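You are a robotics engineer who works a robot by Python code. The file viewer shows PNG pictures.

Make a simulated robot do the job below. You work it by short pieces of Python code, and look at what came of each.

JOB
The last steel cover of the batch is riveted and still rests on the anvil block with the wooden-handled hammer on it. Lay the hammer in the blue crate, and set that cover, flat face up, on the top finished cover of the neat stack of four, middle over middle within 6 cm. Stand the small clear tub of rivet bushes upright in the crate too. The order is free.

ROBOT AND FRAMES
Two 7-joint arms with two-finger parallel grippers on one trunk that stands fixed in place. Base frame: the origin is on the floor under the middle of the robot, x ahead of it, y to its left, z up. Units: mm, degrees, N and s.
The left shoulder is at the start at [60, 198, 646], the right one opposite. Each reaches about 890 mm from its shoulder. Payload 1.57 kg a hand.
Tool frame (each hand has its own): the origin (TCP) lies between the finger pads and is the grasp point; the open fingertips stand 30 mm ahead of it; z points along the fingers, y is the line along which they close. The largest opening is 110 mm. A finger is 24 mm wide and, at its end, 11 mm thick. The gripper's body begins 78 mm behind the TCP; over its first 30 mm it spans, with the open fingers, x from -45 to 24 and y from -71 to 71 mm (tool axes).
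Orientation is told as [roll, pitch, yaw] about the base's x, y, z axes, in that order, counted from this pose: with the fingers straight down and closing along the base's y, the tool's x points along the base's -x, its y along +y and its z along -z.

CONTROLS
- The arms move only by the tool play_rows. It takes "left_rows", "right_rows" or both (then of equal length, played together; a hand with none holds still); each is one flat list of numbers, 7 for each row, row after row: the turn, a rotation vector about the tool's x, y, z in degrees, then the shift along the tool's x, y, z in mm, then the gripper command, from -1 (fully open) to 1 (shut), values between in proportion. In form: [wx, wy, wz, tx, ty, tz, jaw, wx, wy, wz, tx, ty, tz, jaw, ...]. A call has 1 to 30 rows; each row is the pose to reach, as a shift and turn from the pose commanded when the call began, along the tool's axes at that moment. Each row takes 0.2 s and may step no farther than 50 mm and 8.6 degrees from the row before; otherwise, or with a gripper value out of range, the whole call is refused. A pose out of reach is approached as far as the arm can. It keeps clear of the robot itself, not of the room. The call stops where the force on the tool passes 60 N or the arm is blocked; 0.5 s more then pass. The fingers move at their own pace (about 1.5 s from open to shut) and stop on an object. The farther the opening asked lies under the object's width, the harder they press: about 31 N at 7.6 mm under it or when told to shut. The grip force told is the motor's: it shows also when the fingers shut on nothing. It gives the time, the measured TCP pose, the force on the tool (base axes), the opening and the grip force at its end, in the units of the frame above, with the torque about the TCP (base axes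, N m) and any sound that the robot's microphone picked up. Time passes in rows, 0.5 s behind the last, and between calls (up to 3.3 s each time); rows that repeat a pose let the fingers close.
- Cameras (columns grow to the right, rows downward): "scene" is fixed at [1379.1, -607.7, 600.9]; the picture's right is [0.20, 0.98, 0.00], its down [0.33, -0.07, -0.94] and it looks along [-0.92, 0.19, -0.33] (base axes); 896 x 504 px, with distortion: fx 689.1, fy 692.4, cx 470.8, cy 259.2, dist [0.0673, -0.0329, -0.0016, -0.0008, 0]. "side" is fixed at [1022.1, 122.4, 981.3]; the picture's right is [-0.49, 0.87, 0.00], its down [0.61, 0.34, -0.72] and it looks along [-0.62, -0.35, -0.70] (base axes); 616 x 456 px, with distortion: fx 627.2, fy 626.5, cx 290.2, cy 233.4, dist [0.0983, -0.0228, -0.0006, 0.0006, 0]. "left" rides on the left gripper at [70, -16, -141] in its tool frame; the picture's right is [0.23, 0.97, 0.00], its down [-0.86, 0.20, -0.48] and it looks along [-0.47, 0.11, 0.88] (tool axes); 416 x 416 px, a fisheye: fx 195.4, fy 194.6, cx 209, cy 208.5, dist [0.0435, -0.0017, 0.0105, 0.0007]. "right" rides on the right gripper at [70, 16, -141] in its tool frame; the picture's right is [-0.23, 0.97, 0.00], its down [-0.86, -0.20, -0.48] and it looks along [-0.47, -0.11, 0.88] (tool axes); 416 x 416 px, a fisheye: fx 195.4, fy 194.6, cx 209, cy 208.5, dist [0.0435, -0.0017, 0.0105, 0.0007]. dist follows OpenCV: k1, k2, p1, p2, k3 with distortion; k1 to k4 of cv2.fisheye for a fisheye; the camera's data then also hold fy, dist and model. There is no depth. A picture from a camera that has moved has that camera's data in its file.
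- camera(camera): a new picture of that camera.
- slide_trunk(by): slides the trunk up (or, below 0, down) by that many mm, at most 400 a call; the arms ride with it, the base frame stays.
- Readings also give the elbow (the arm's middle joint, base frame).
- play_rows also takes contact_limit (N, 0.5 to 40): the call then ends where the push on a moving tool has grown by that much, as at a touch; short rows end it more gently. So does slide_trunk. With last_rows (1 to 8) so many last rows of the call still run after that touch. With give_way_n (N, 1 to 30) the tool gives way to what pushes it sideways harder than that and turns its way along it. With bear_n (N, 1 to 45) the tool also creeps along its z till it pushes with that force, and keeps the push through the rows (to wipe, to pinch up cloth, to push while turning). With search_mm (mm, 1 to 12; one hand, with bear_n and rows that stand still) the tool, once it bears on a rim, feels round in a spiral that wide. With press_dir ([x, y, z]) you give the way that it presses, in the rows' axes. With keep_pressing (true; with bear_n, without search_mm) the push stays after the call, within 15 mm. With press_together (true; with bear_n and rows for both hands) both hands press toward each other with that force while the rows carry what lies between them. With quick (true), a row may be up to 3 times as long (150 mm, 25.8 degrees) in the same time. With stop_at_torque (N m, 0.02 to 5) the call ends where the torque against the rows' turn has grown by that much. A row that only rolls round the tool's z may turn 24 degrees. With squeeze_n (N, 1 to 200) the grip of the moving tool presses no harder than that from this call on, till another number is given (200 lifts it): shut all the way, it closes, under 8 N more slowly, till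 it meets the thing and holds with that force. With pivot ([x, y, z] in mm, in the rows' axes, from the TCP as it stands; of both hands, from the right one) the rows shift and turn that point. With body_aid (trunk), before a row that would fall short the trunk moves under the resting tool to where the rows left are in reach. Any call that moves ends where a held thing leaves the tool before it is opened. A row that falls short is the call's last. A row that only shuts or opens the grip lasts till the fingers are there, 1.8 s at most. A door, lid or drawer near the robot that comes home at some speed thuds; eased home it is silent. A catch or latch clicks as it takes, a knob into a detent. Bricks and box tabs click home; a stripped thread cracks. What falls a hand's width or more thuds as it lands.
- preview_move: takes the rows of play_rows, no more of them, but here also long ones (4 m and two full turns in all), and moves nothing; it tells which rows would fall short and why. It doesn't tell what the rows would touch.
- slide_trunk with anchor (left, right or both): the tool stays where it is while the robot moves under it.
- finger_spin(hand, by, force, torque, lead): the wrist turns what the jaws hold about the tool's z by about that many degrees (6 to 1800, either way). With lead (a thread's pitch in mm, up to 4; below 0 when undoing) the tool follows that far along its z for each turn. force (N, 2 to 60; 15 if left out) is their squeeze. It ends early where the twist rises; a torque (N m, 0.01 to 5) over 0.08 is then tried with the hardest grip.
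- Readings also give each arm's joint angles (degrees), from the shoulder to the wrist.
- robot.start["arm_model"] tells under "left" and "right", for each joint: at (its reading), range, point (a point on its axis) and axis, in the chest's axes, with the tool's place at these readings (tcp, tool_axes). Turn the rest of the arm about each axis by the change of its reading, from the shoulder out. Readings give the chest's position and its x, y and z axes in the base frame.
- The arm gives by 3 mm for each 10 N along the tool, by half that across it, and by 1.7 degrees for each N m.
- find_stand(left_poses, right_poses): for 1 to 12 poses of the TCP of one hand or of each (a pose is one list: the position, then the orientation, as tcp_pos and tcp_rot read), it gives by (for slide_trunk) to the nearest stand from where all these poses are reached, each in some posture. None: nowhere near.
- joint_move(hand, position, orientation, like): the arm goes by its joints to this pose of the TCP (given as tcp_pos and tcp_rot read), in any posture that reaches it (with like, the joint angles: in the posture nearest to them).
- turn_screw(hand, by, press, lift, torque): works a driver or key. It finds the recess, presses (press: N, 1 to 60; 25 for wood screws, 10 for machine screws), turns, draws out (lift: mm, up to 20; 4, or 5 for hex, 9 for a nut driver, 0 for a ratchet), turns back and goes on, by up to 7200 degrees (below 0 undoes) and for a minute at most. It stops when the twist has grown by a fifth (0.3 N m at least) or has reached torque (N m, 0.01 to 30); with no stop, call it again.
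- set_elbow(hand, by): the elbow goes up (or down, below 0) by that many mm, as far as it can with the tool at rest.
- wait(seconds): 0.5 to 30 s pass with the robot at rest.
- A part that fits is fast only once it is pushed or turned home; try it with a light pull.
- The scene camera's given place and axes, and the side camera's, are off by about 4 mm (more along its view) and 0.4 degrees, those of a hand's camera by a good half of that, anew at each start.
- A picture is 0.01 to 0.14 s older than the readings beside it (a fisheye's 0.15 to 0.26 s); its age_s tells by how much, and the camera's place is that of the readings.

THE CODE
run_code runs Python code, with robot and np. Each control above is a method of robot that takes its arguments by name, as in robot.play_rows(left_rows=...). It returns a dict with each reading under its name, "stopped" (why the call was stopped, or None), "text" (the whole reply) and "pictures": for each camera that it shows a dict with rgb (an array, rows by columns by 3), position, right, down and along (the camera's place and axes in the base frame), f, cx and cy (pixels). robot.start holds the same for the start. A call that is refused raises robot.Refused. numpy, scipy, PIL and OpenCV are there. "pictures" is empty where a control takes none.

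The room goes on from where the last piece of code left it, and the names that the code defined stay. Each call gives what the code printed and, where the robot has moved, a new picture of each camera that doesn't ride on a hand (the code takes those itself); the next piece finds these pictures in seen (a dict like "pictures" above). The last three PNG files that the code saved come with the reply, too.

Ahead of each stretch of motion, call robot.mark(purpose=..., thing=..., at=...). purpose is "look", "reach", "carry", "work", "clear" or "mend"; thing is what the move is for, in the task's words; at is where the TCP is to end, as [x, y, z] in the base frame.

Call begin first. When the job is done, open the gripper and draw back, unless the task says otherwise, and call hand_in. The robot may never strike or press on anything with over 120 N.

Request:
begin()

```text
The code runs in /workdir/runs/start0.
time_s: 0.0
left_tcp_pos: [453.3, -86.8, 437.3]
left_tcp_rot: [-0.1, 0.1, 0.1]
left_contact_force: [0.1, -0.8, 0.0]
left_torque: [0.0, -0.01, -0.03]
left_finger_gap: 110.2
left_finger_force: 0.1
left_joint angles: [-47.1, 48.7, -15.4, 95.6, -6.2, 48.8, 40.2]
left_elbow: [240.3, 89.4, 872.8]
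right_tcp_pos: [367.1, -441.9, 467.1]
right_tcp_rot: [0.1, 0.1, 0.0]
right_contact_force: [1.1, -0.4, -0.2]
right_torque: [-0.02, 0.03, 0.02]
right_finger_gap: 109.8
right_finger_force: 0.2
right_joint angles: [30.3, 6.7, -4.0, 117.5, -22.3, 46.5, -20.0]
right_elbow: [122.4, -337.4, 918.0]
trunk travel left (down, up): [-94.0, 496.0]
chest position: [1.4, -0.1, 644.7]
chest axes: [[1.0, 0.0002, -0.0014], [-0.0002, 1.0, 0.0014], [0.0014, -0.0014, 1.0]]
at 0 s; pictures: scene, side
```

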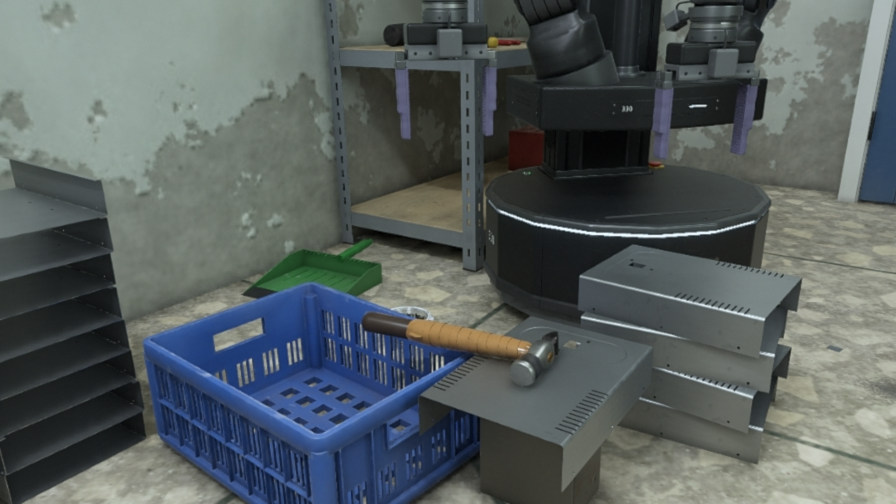

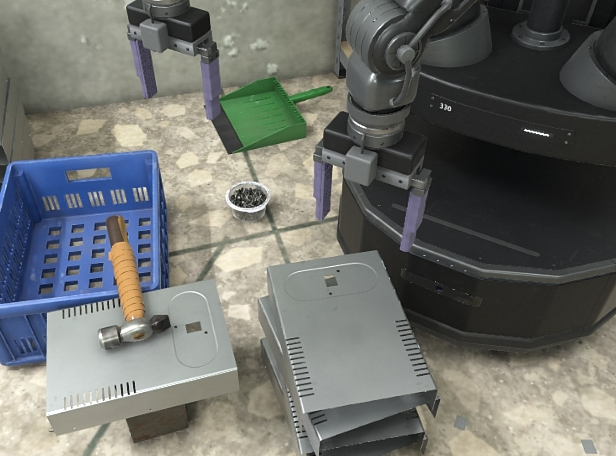

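```python
from PIL import Image
import cv2, os
print(robot.start.keys())
print(robot.start['arm_model'])
P={}
for c in ['scene','side','left','right']:
    r=robot.camera(camera=c)
    p=r['pictures'][c]; P[c]=p
    print(c,{k:v for k,v in p.items() if k!='rgb'})
    Image.fromarray(p['rgb']).save(f'{c}0.png')
def up(p,box,s,name):
    im=Image.fromarray(p['rgb']).crop(box); im=im.resize((im.width*s,im.height*s),Image.BICUBIC); im.save(name)
up(P['left'],(0,0,416,416),2,'l.png')
up(P['right'],(0,0,416,416),2,'r.png')
up(P['side'],(0,0,616,456),2,'s.png')
```

```text
dict_keys(['stopped', 'text', 'time_s', 'left_tcp_pos', 'left_tcp_rot', 'left_contact_force', 'left_torque', 'left_finger_gap', 'left_finger_force', 'left_joint angles', 'left_elbow', 'right_tcp_pos', 'right_tcp_rot', 'right_contact_force', 'right_torque', 'right_finger_gap', 'right_finger_force', 'right_joint angles', 'right_elbow', 'trunk travel left (down, up)', 'chest position', 'chest axes', 'pictures', 'arm_model'])
{'left': {'at': [-47.14, 48.69, -15.39, 95.59, -6.23, 48.78, 40.25], 'range': [[-129.0, 129.0], [-84.0, 118.0], [-147.0, 147.0], [2.0, 147.0], [-164.0, 164.0], [-81.0, 81.0], [-172.0, 172.0]], 'point': [[59.3, 144.1, -150.4], [59.1, 199.3, 0.1], [106.2, 172.5, 74.9], [238.8, 91.4, 228.6], [321.0, 26.9, 185.2], [452.2, -84.0, 35.6], [452.3, -84.2, -34.4]], 'axis': [[-0.0013, 0.3442, 0.9389], [0.7334, 0.6386, -0.2331], [-0.5098, 0.2898, -0.81], [0.5876, 0.805, -0.0819], [-0.5757, 0.487, 0.6568], [0.6459, 0.7635, -0.0001], [-0.0022, 0.0019, 1.0]], 'slides': [False, False, False, False, False, False, False], 'tcp': [452.7, -84.5, -207.4], 'tool_axes': [[-1.0, -0.0003, -0.0022], [-0.0003, 1.0, -0.0019], [0.0022, -0.0019, -1.0]]}, 'right': {'at': [30.25, 6.67, -4.0, 117.46, -22.33, 46.51, -20.04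], 'range': [[-129.0, 129.0], [-84.0, 118.0], [-147.0, 147.0], [2.0, 147.0], [-164.0, 164.0], [-81.0, 81.0], [-172.0, 172.0]], 'point': [[59.3, -142.8, -150.0], [59.1, -197.5, 0.6], [68.3, -234.0, 85.0], [119.2, -336.5, 271.2], [209.3, -384.0, 221.9], [364.9, -440.8, 65.5], [365.0, -440.9, -4.5]], 'axis': [[0.0013, 0.3416, -0.9398], [0.5034, 0.8118, 0.2958], [0.0991, -0.3943, 0.9136], [0.562, 0.7799, 0.2756], [0.683, -0.2495, -0.6865], [0.3426, 0.9395, -0.0007], [0.002, -0.0015, -1.0]], 'slides': [False, False, False, False, False, False, False], 'tcp': [365.4, -441.2, -177.5], 'tool_axes': [[-1.0, -0.0002, -0.002], [-0.0002, 1.0, -0.0015], [0.002, -0.0015, -1.0]]}}
scene {'position': array([1379.1, -607.7,  600.9]), 'right': array([0.2002, 0.9798, 0.    ]), 'down': array([ 0.3273, -0.0669, -0.9425]), 'along': array([-0.9235,  0.1887, -0.3341]), 'f': 689.1, 'cx': 470.8, 'cy': 259.2, 'fy': 692.4, 'dist': array([ 0.0673, -0.0329, -0.0016, -0.0008,  0.    ]), 'model': 'radial', 'age_s': 0.105}
side {'position': array([1022.1,  122.4,  981.3]), 'right': array([-0.4918,  0.8707,  0.    ]), 'down': array([ 0.6064,  0.3425, -0.7177]), 'along': array([-0.6249, -0.3529, -0.6964]), 'f': 627.2, 'cx': 290.2, 'cy': 233.4, 'fy': 626.5, 'dist': array([ 0.0983, -0.0228, -0.0006,  0.0006,  0.    ]), 'model': 'radial', 'age_s': 0.087}
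left {'position': array([ 385. , -101.1,  577.1]), 'right': array([-0.2279,  0.9737,  0.0012]), 'down': array([0.8552, 0.1996, 0.4782]), 'along': array([ 0.4654,  0.11  , -0.8782]), 'f': 195.4, 'cx': 209.0, 'cy': 208.5, 'fy': 194.6, 'dist': array([ 0.0435, -0.0017,  0.0105,  0.0007]), 'model': 'fisheye', 'age_s': 0.234}
right {'position': array([ 295.9, -426.2,  607.6]), 'right': array([ 2.264e-01,  9.740e-01, -2.000e-04]), 'down': array([ 0.8557, -0.1988,  0.4778]), 'along': array([ 0.4654, -0.1083, -0.8785]), 'f': 195.4, 'cx': 209.0, 'cy': 208.5, 'fy': 194.6, 'dist': array([ 0.0435, -0.0017,  0.0105,  0.0007]), 'model': 'fisheye', 'age_s': 0.197}
at 0 s; pictures: l.png, r.png, s.png
```

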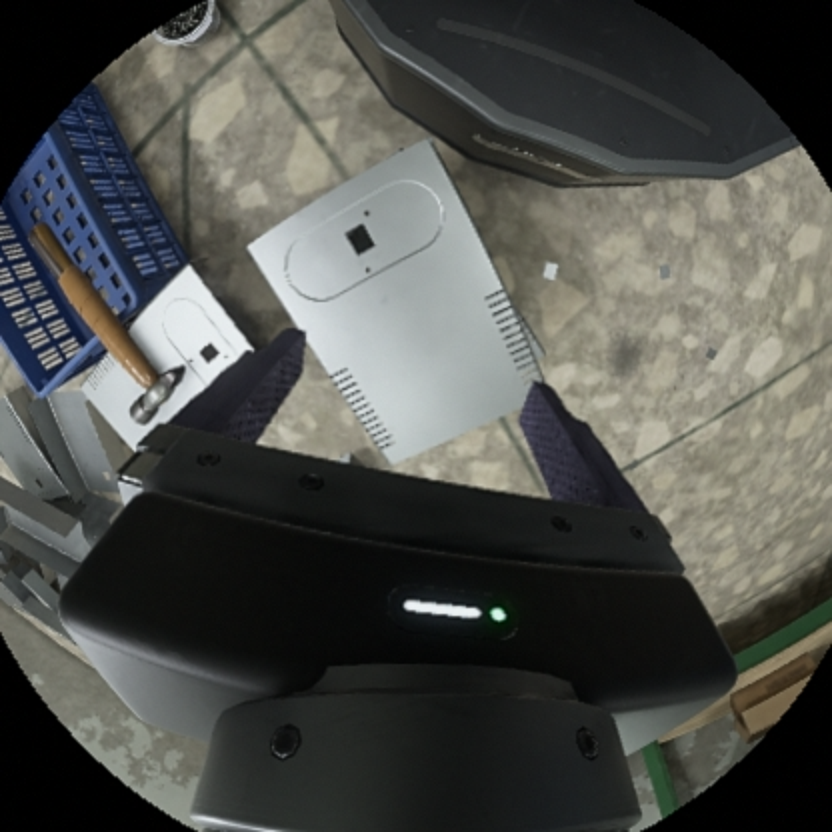

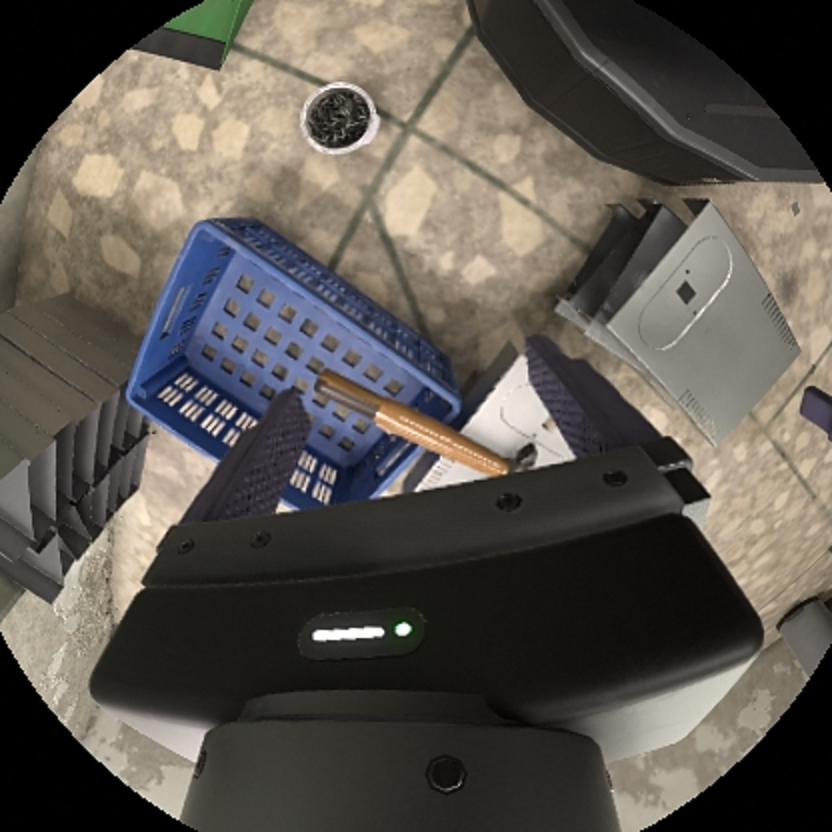

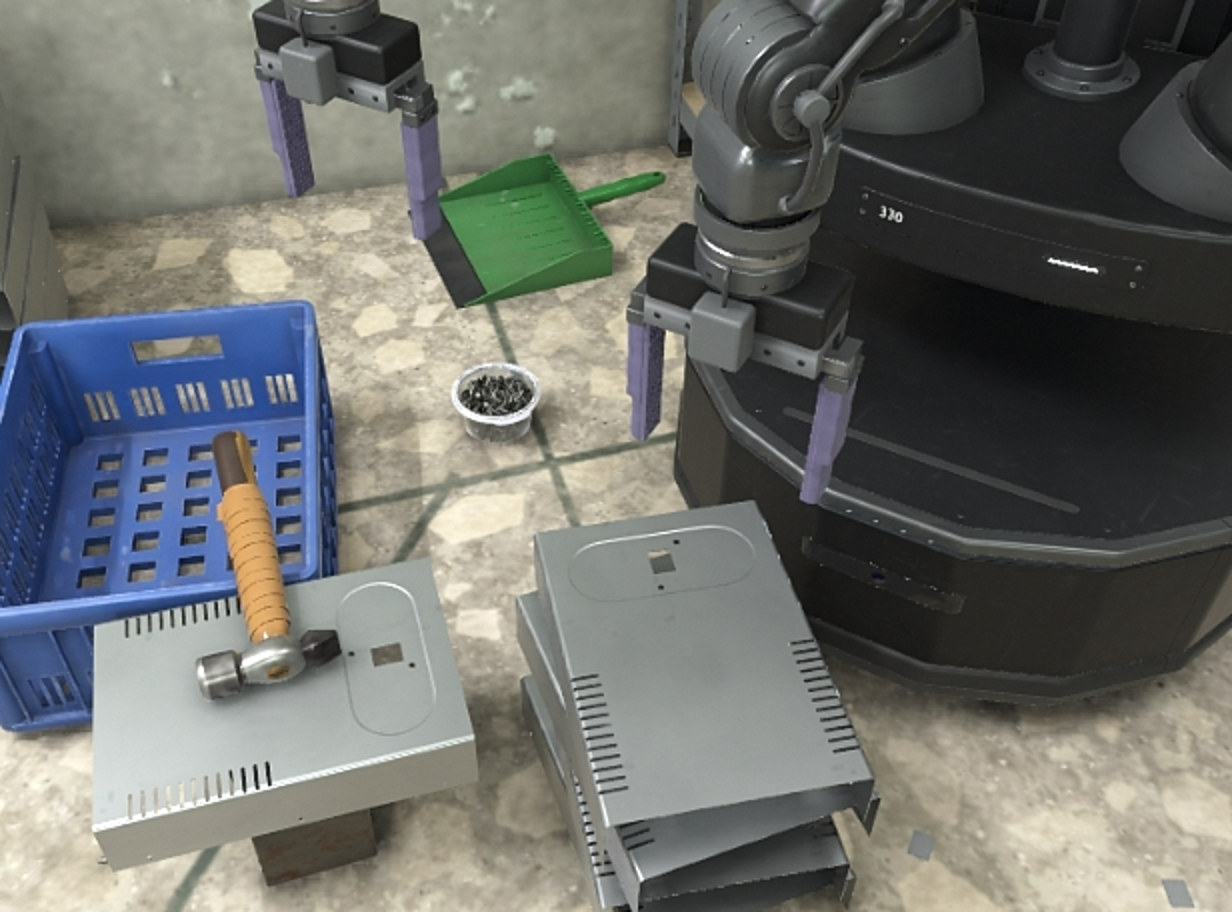

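```python
from PIL import ImageDraw
def ray(p,u,v):
    K=np.array([[p['f'],0,p['cx']],[0,p['fy'],p['cy']],[0,0,1.]])
    pt=np.array([[[u,v]]],float)
    if p['model']=='fisheye':
        x=(u-p['cx'])/p['f'];y=(v-p['cy'])/p['fy'];td=np.hypot(x,y);k=p['dist'];t=td
        for _ in range(30):
            f=t*(1+k[0]*t**2+k[1]*t**4+k[2]*t**6+k[3]*t**8)-td
            df=1+3*k[0]*t**2+5*k[1]*t**4+7*k[2]*t**6+9*k[3]*t**8
            t-=f/df
        d=np.array([np.sin(t)*x/max(td,1e-9),np.sin(t)*y/max(td,1e-9),np.cos(t)])
    else:
        x,y=cv2.undistortPoints(pt,K,np.array(p['dist']))[0,0]; d=np.array([x,y,1])
    w=d[0]*np.array(p['right'])+d[1]*np.array(p['down'])+d[2]*np.array(p['along'])
    return np.array(p['position'],float),w/np.linalg.norm(w)
def proj(p,X):
    X=np.atleast_2d(np.array(X,float))-p['position']
    c=np.stack([X@p['right'],X@p['down'],X@p['along']],1)
    if p['model']=='fisheye':
        r=np.hypot(c[:,0],c[:,1]);t=np.arctan2(r,c[:,2]);k=p['dist']
        td=t*(1+k[0]*t**2+k[1]*t**4+k[2]*t**6+k[3]*t**8)
        return np.stack([p['cx']+p['f']*td*c[:,0]/r,p['cy']+p['fy']*td*c[:,1]/r],1)
    K=np.array([[p['f'],0,p['cx']],[0,p['fy'],p['cy']],[0,0,1.]])
    return cv2.projectPoints(c,np.zeros(3),np.zeros(3),K,np.array(p['dist']))[0][:,0]
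def onz(p,u,v,z):
    o,d=ray(p,u,v); return o+d*(z-o[2])/d[2]
def tri(obs):
    A=np.zeros((3,3));b=np.zeros(3);R=[]
    for p,u,v in obs:
        o,d=ray(p,u,v);M=np.eye(3)-np.outer(d,d);A+=M;b+=M@o;R.append((M,o))
    X=np.linalg.solve(A,b)
    return X.round(1),[round(float(np.linalg.norm(M@(X-o))),1) for M,o in R]
def crop(p,box,s,name,grid=10,marks=None,gam=1.0):
    a=p['rgb']
    if gam!=1: a=(255*(a/255.)**gam).astype(np.uint8)
    im=Image.fromarray(a).crop(box); im=im.resize((im.width*s,im.height*s),Image.BICUBIC)
    d=ImageDraw.Draw(im)
    if grid:
        for x in range((box[0]//grid+1)*grid,box[2],grid):
            X=(x-box[0]+.5)*s; d.line([X,0,X,6],fill='yellow'); 
            if x%(2*grid)==0:d.text((X-8,8),str(x),fill='yellow')
        for y in range((box[1]//grid+1)*grid,box[3],grid):
            Y=(y-box[1]+.5)*s; d.line([0,Y,6,Y],fill='yellow'); 
            if y%(2*grid)==0:d.text((8,Y-5),str(y),fill='yellow')
    if marks is not None:
        for X in marks:
            X=np.atleast_2d(X)
            q=(proj(p,X)-np.array(box[:2])+.5)*s
            if len(q)==1:
                x,y=q[0]; d.ellipse([x-3,y-3,x+3,y+3],outline='red')
            else:
                d.line([tuple(t) for t in q],fill='red')
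    im.save(name)
crop(P['scene'],(340,280,680,504),4,'a.png',gam=.8)
crop(P['scene'],(560,230,830,480),5,'b.png',gam=.8)
crop(P['side'],(30,200,260,456),5,'c.png')
```

```text
at 0 s; pictures: a.png, b.png, c.png
```

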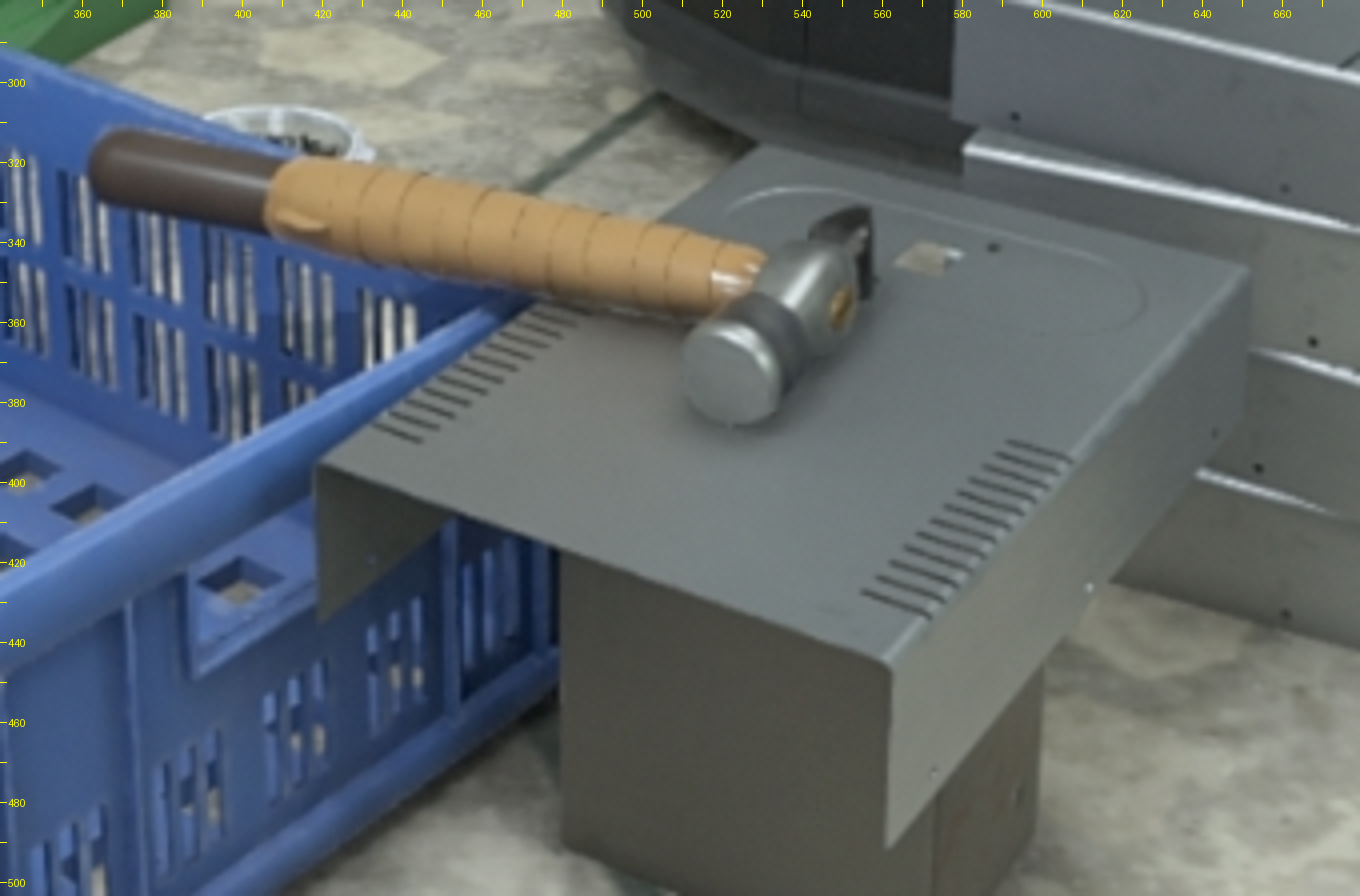

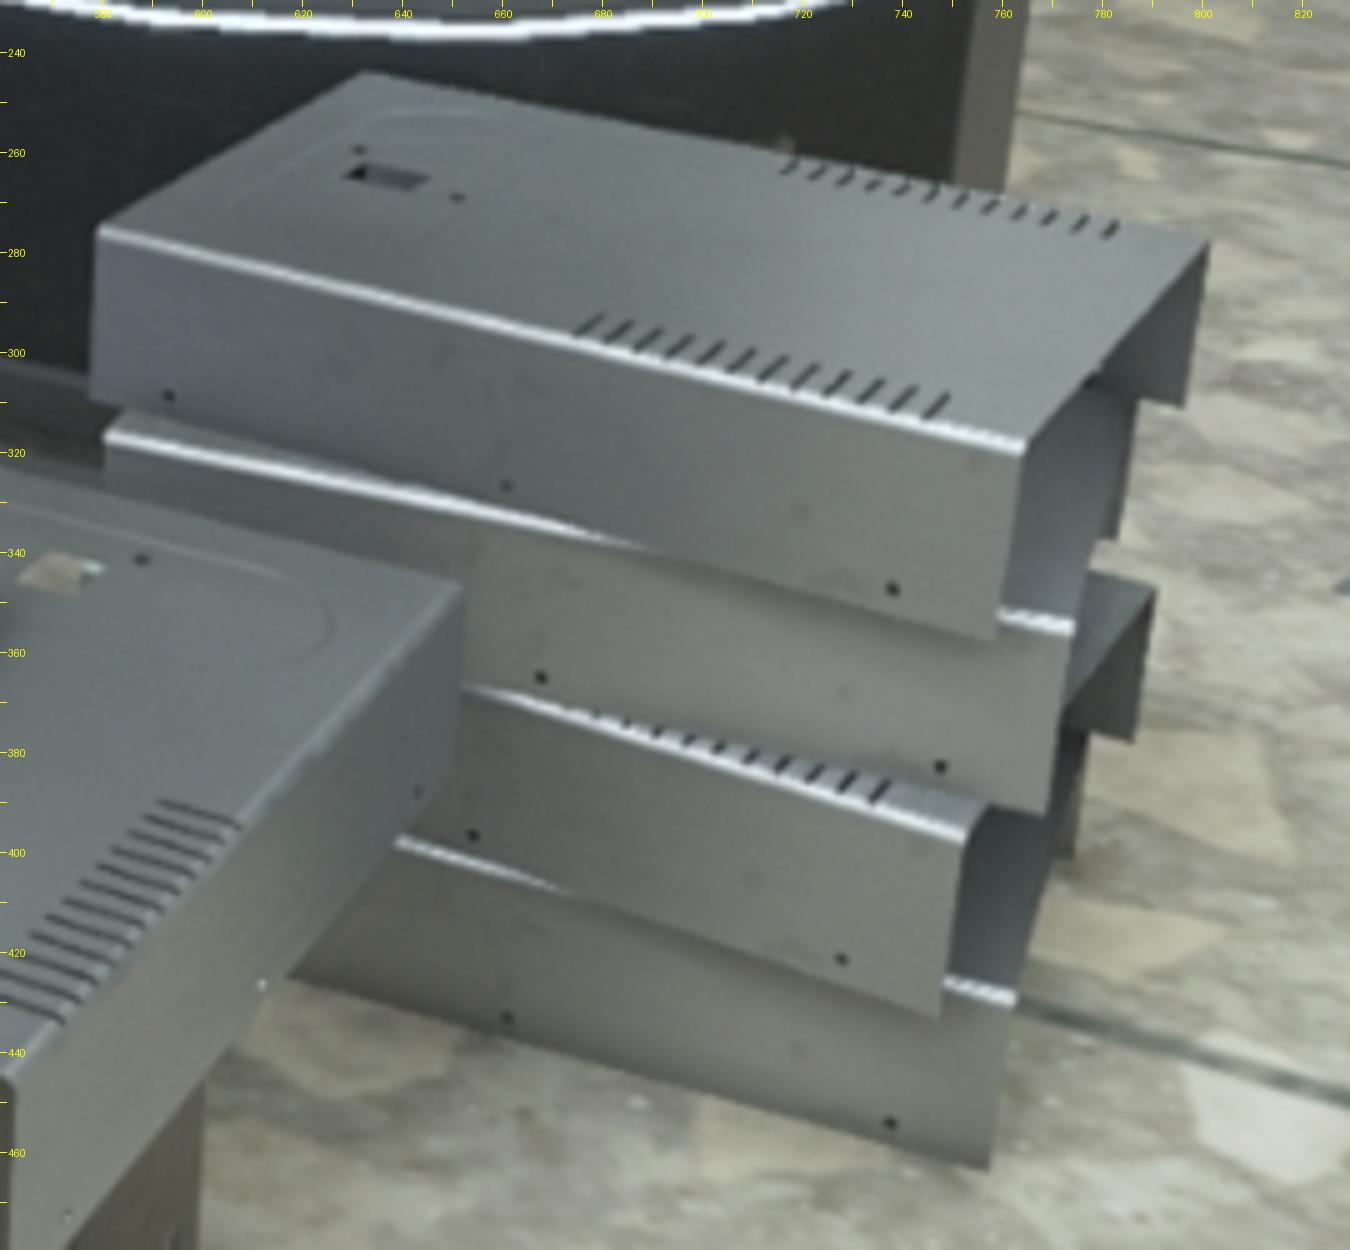

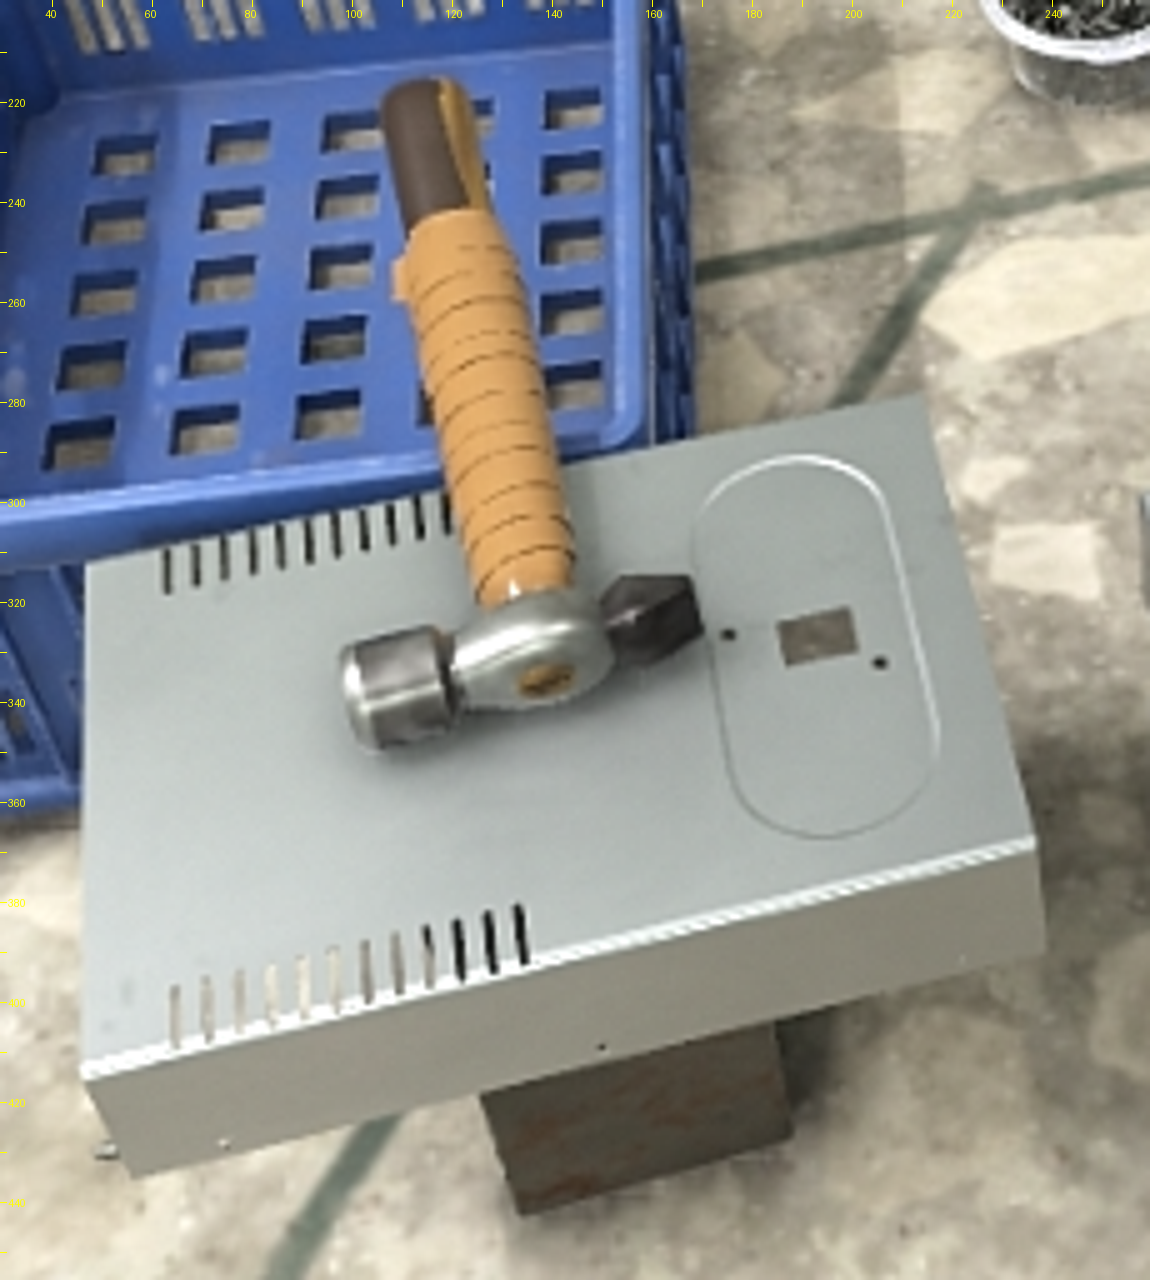

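```python
S,D,L,R=P['scene'],P['side'],P['left'],P['right']
def a_(x,y): return (S,340+x/4-.5,280+y/4-.5)
def b_(x,y): return (S,560+x/5-.5,230+y/5-.5)
def c_(x,y): return (D,30+x/5-.5,200+y/5-.5)
def l_(x,y): return (L,x/2-.5,y/2-.5)
def r_(x,y): return (R,x/2-.5,y/2-.5)
def s_(x,y): return (D,x/2-.5,y/2-.5)
print('cover')
print(tri([a_(316,461),c_(86,564)]))
print(tri([a_(891,662),c_(82,1075)]))
print(tri([a_(1250,267),c_(1036,842)]))
print(tri([a_(762,144),c_(925,392)]), tri([a_(762,144),c_(925,392),l_(191,264)]))
print('flange bottom',tri([a_(888,849),c_(134,1178)]))
print('hole',tri([a_(930,259),c_(818,636)]),tri([a_(930,259),c_(818,636),l_(209,353)]))
print('stack')
print(tri([b_(98,229),s_(535,534)]),tri([b_(98,229),s_(535,534),l_(247,246),r_(607,326)]))
print(tri([b_(366,70),s_(754,501)]),tri([b_(366,70),s_(754,501),l_(430,139),r_(709,200)]))
print(tri([b_(1211,241),s_(874,778)]),tri([b_(1211,241),s_(874,778),r_(801,349)]))
print(tri([b_(1026,445),s_(606,826)]),tri([b_(1026,445),s_(606,826),l_(393,463),r_(717,446)]))
print('hammer')
print('butt',tri([a_(92,168),c_(423,88)]))
print('eye',tri([a_(843,308),c_(546,679)]))
print('face',tri([a_(729,374),c_(352,700)]))
print('peen',tri([a_(868,208),c_(690,578)]))
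crop(P['side'],(200,160,300,240),10,'a.png')
crop(P['scene'],(130,270,500,504),4,'b.png',gam=.8)
crop(P['right'],(50,20,290,260),5,'c.png')
```

```text
cover
(array([ 657.9, -527.8,  179.4]), [6.0, 6.0])
(array([ 791.3, -394.6,  181.6]), [6.3, 6.3])
(array([ 602. , -204.5,  183.4]), [6.5, 6.5])
(array([ 468.8, -335.5,  181.6]), [6.3, 6.3]) (array([ 467. , -335.4,  180.2]), [6.3, 6.5, 1.0])
flange bottom (array([ 792. , -393.9,  125. ]), [7.0, 7.0])
hole (array([ 570.8, -306.2,  181.4]), [6.8, 6.8]) (array([ 568.5, -306.9,  179.8]), [7.6, 6.2, 1.8])
stack
(array([ 437.7, -249.3,  227. ]), [5.9, 5.9]) (array([ 434.6, -250.4,  224.6]), [6.9, 5.4, 1.6, 1.9])
(array([ 318.3, -108.7,  230.2]), [5.7, 5.7]) (array([ 312.3, -109.2,  225.2]), [7.3, 5.8, 0.9, 4.1])
(array([520.5,  67.7, 229.7]), [6.6, 6.6]) (array([515.2,  68.8, 224.7]), [8.0, 6.6, 3.1])
(array([642.1, -72.4, 229.9]), [6.5, 6.5]) (array([637.6, -72. , 225. ]), [7.9, 6.7, 3.6, 1.3])
hammer
butt (array([ 434.4, -582.3,  180.5]), [7.7, 7.7])
eye (array([ 634.5, -358.1,  200.5]), [6.6, 6.6])
face (array([ 667.9, -404.2,  200. ]), [6.2, 6.2])
peen (array([ 589.9, -336.1,  212.6]), [7.2, 7.2])
at 0 s; pictures: a.png, b.png, c.png
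```

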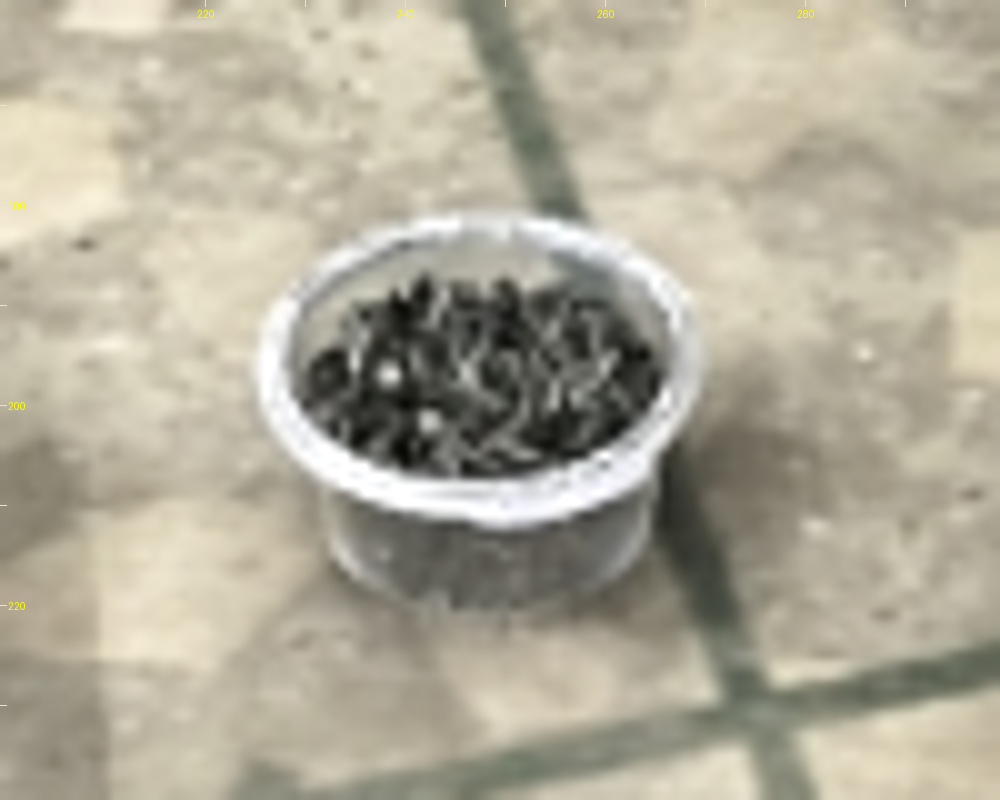

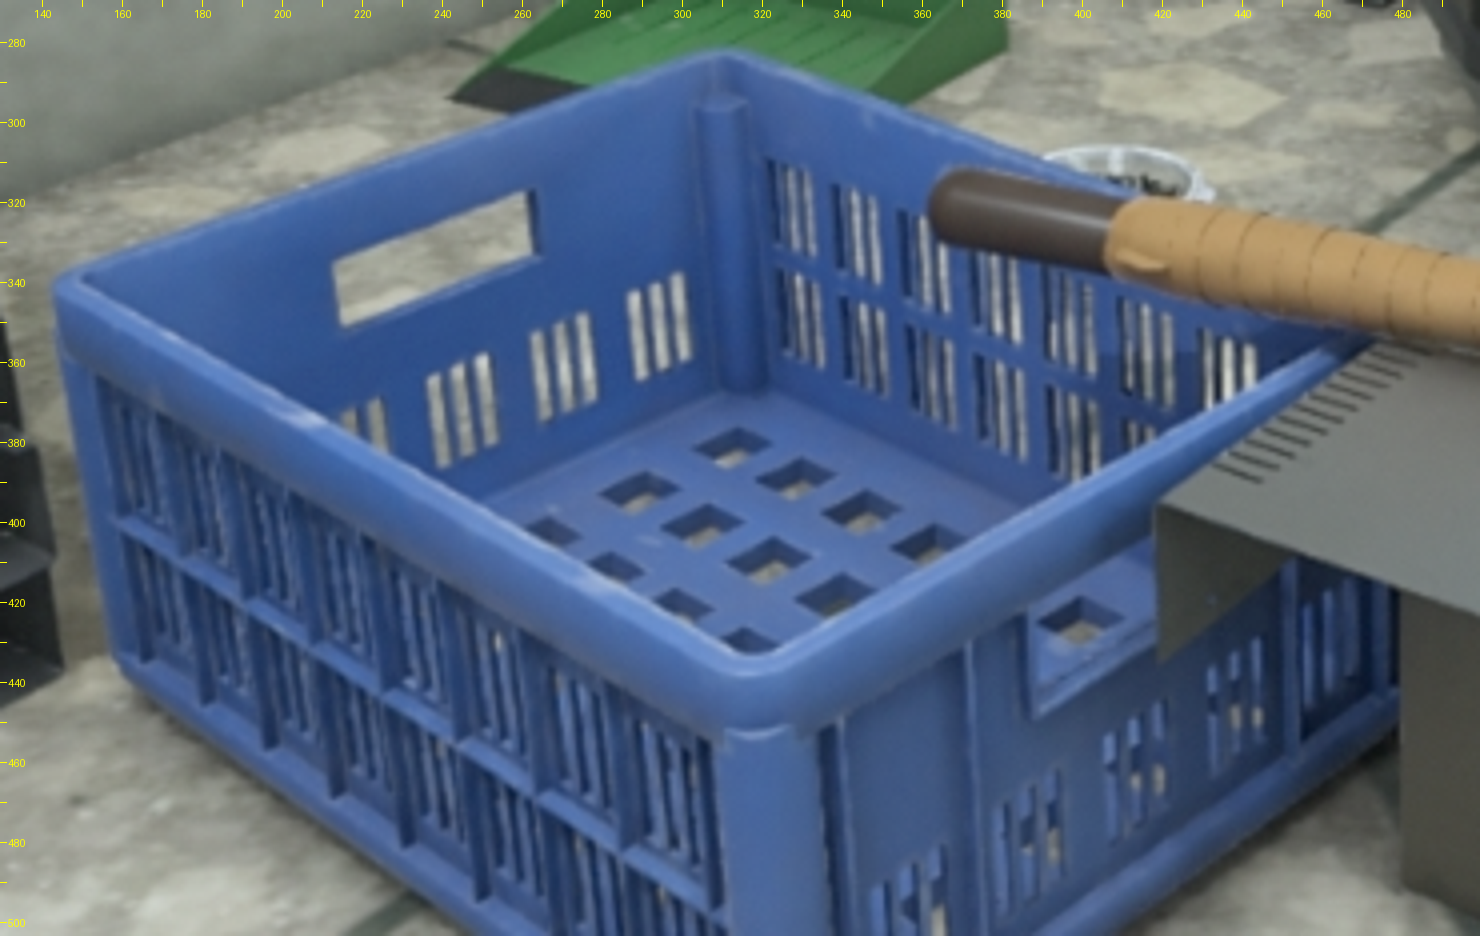

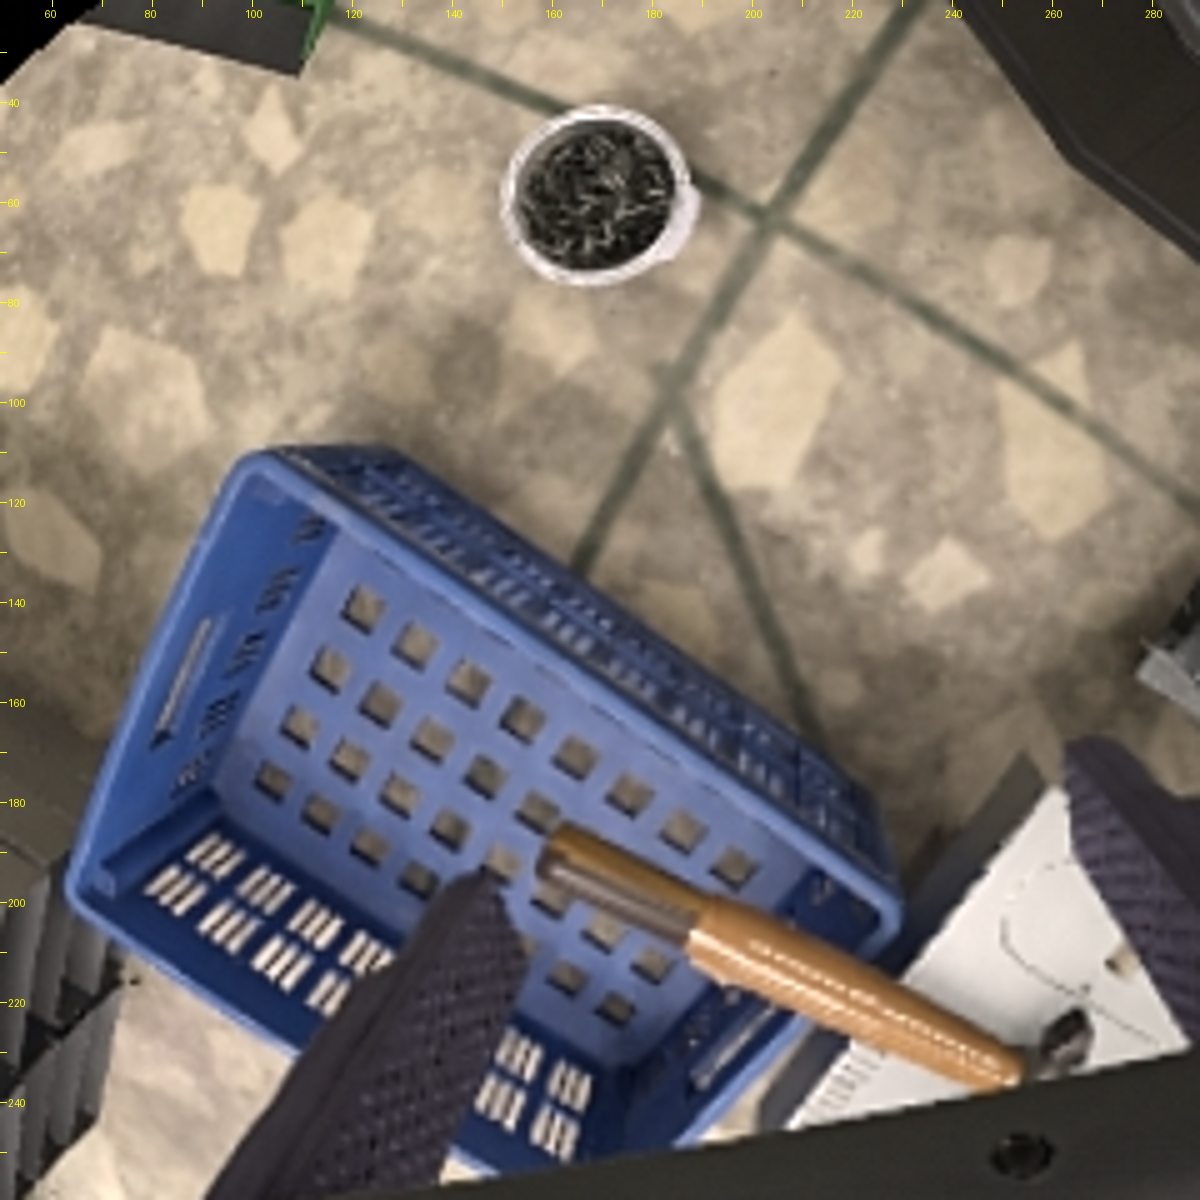

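```python
crop(L,(0,0,300,260),5,'a.png')
crop(R,(240,80,416,250),7,'b.png')
crop(D,(240,230,480,456),5,'c.png')
```

```text
at 0 s; pictures: a.png, b.png, c.png
```

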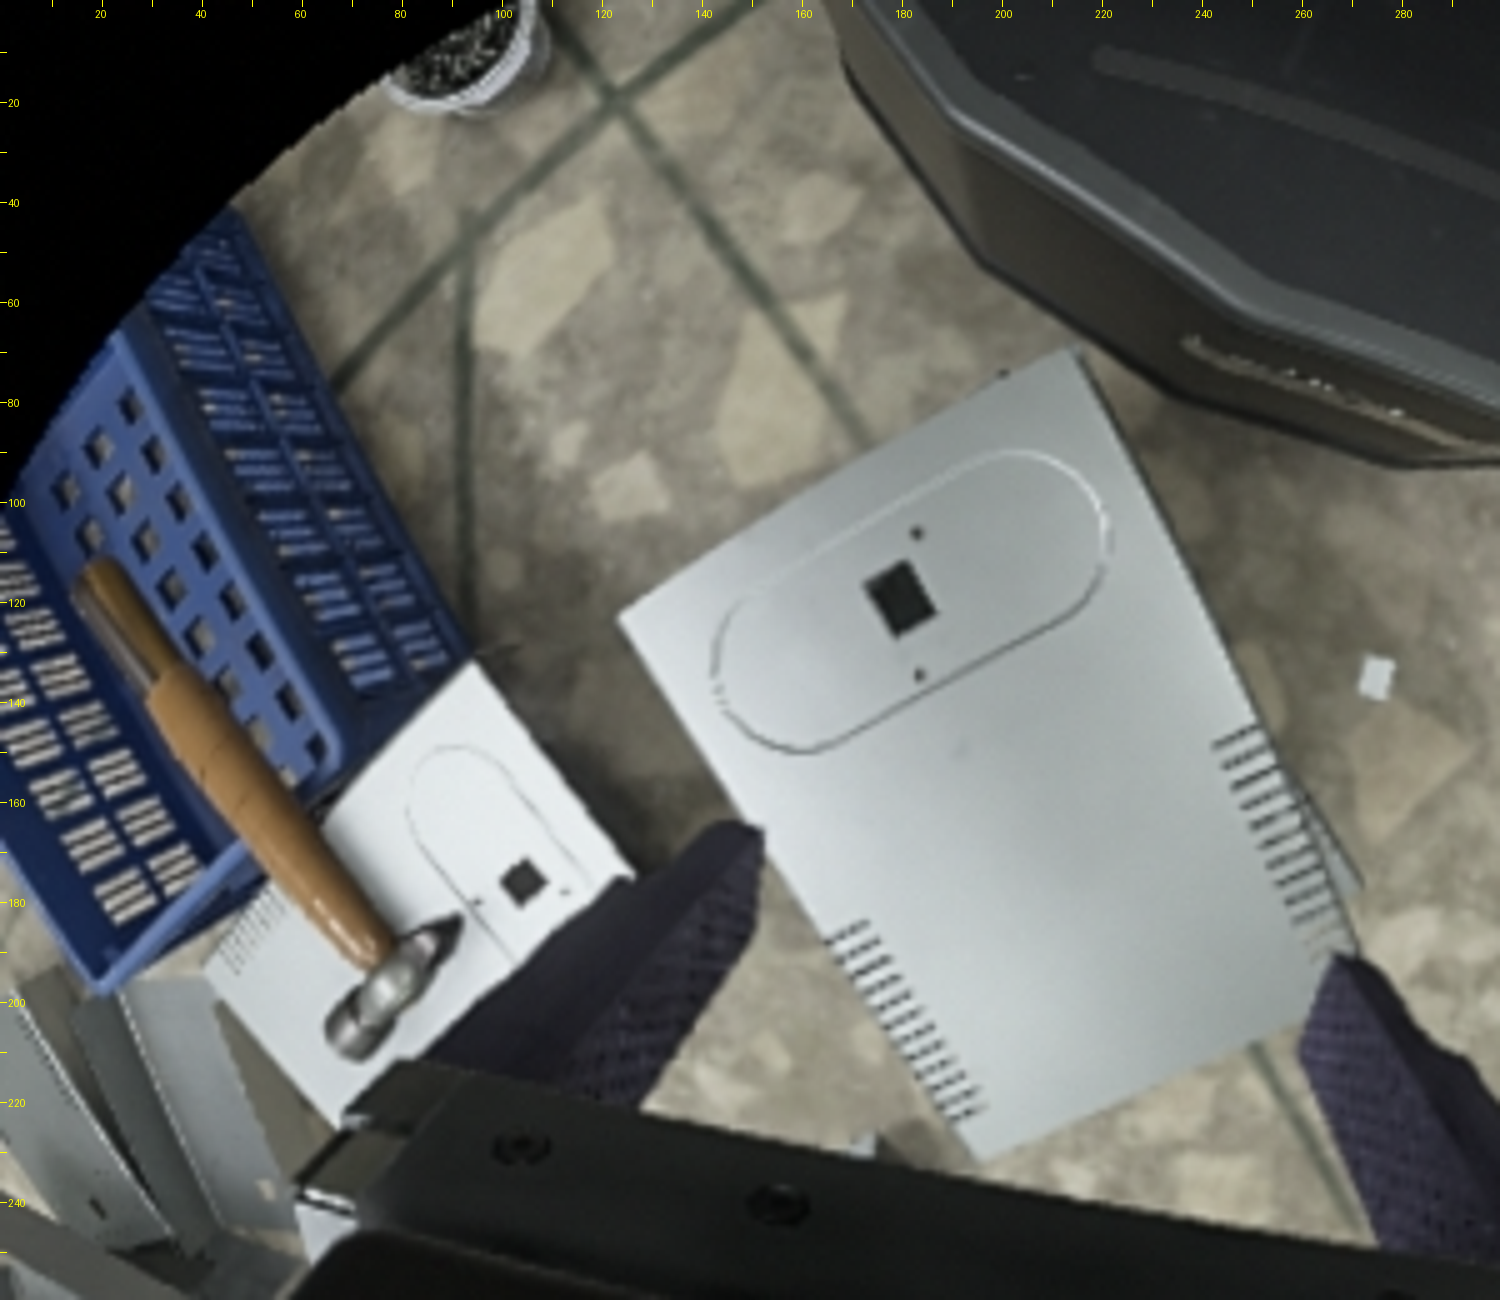

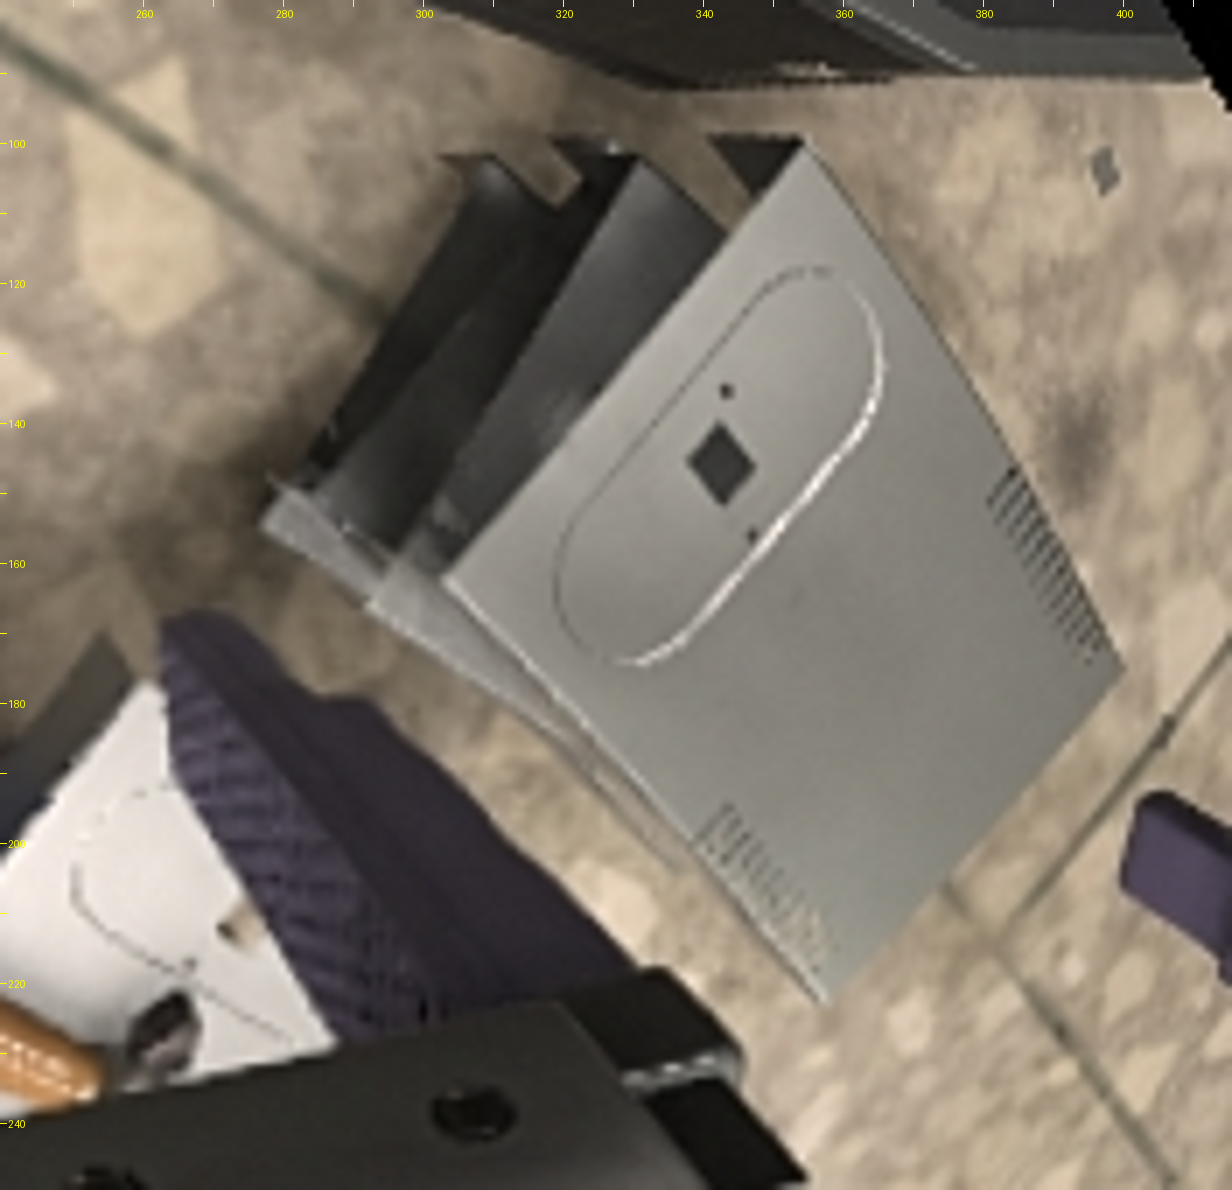

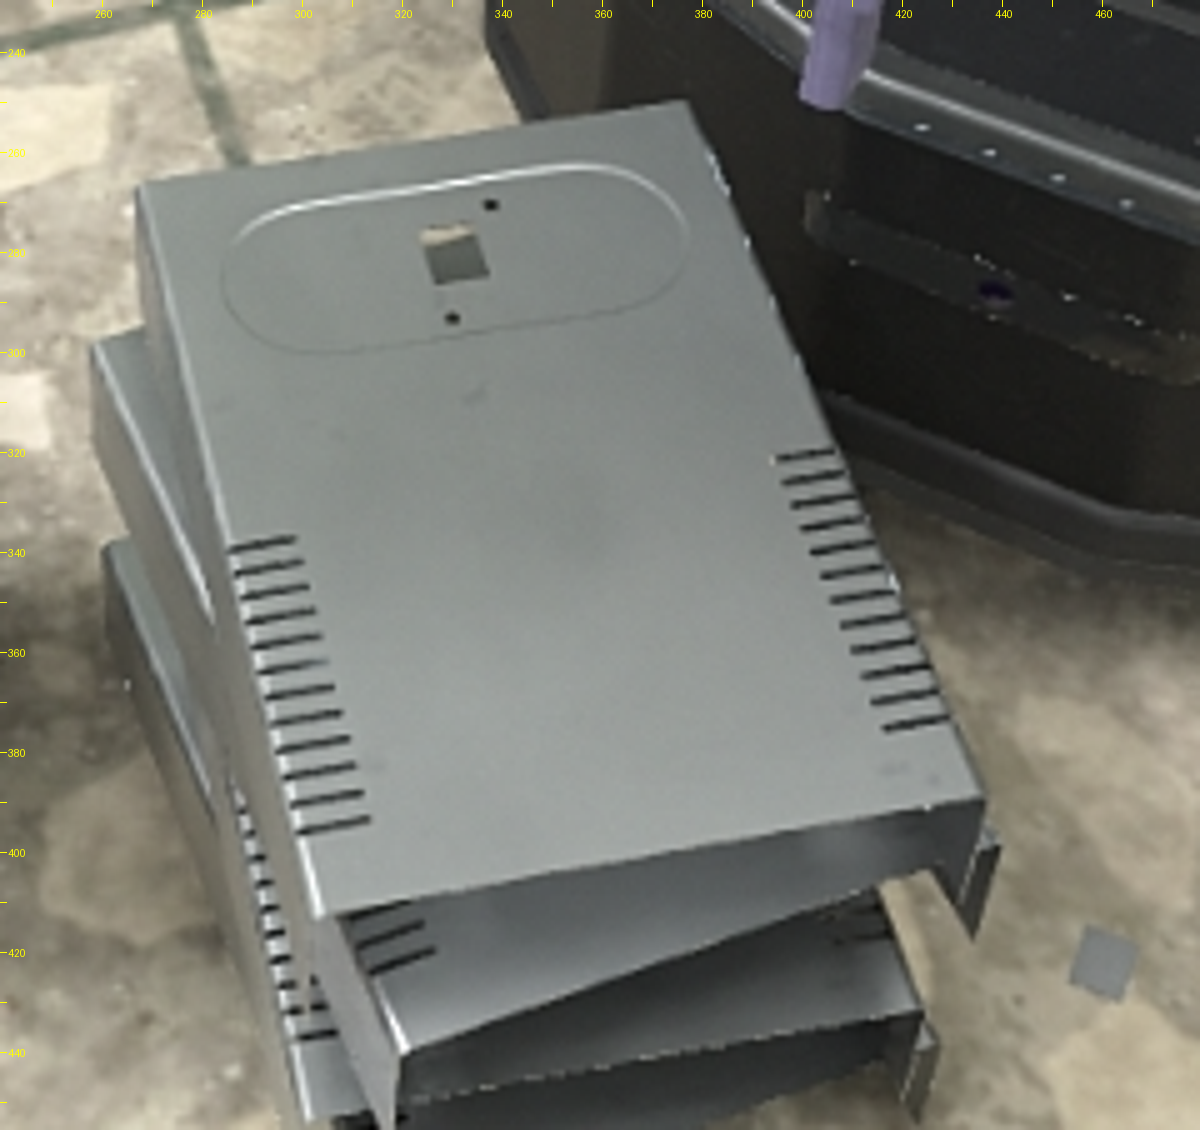

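```python
crop(S,(380,0,520,160),7,'a.png',gam=.8)
crop(S,(640,20,780,180),7,'b.png',gam=.8)
crop(D,(110,0,450,270),4,'c.png')
```

```text
at 0 s; pictures: a.png, b.png, c.png
```

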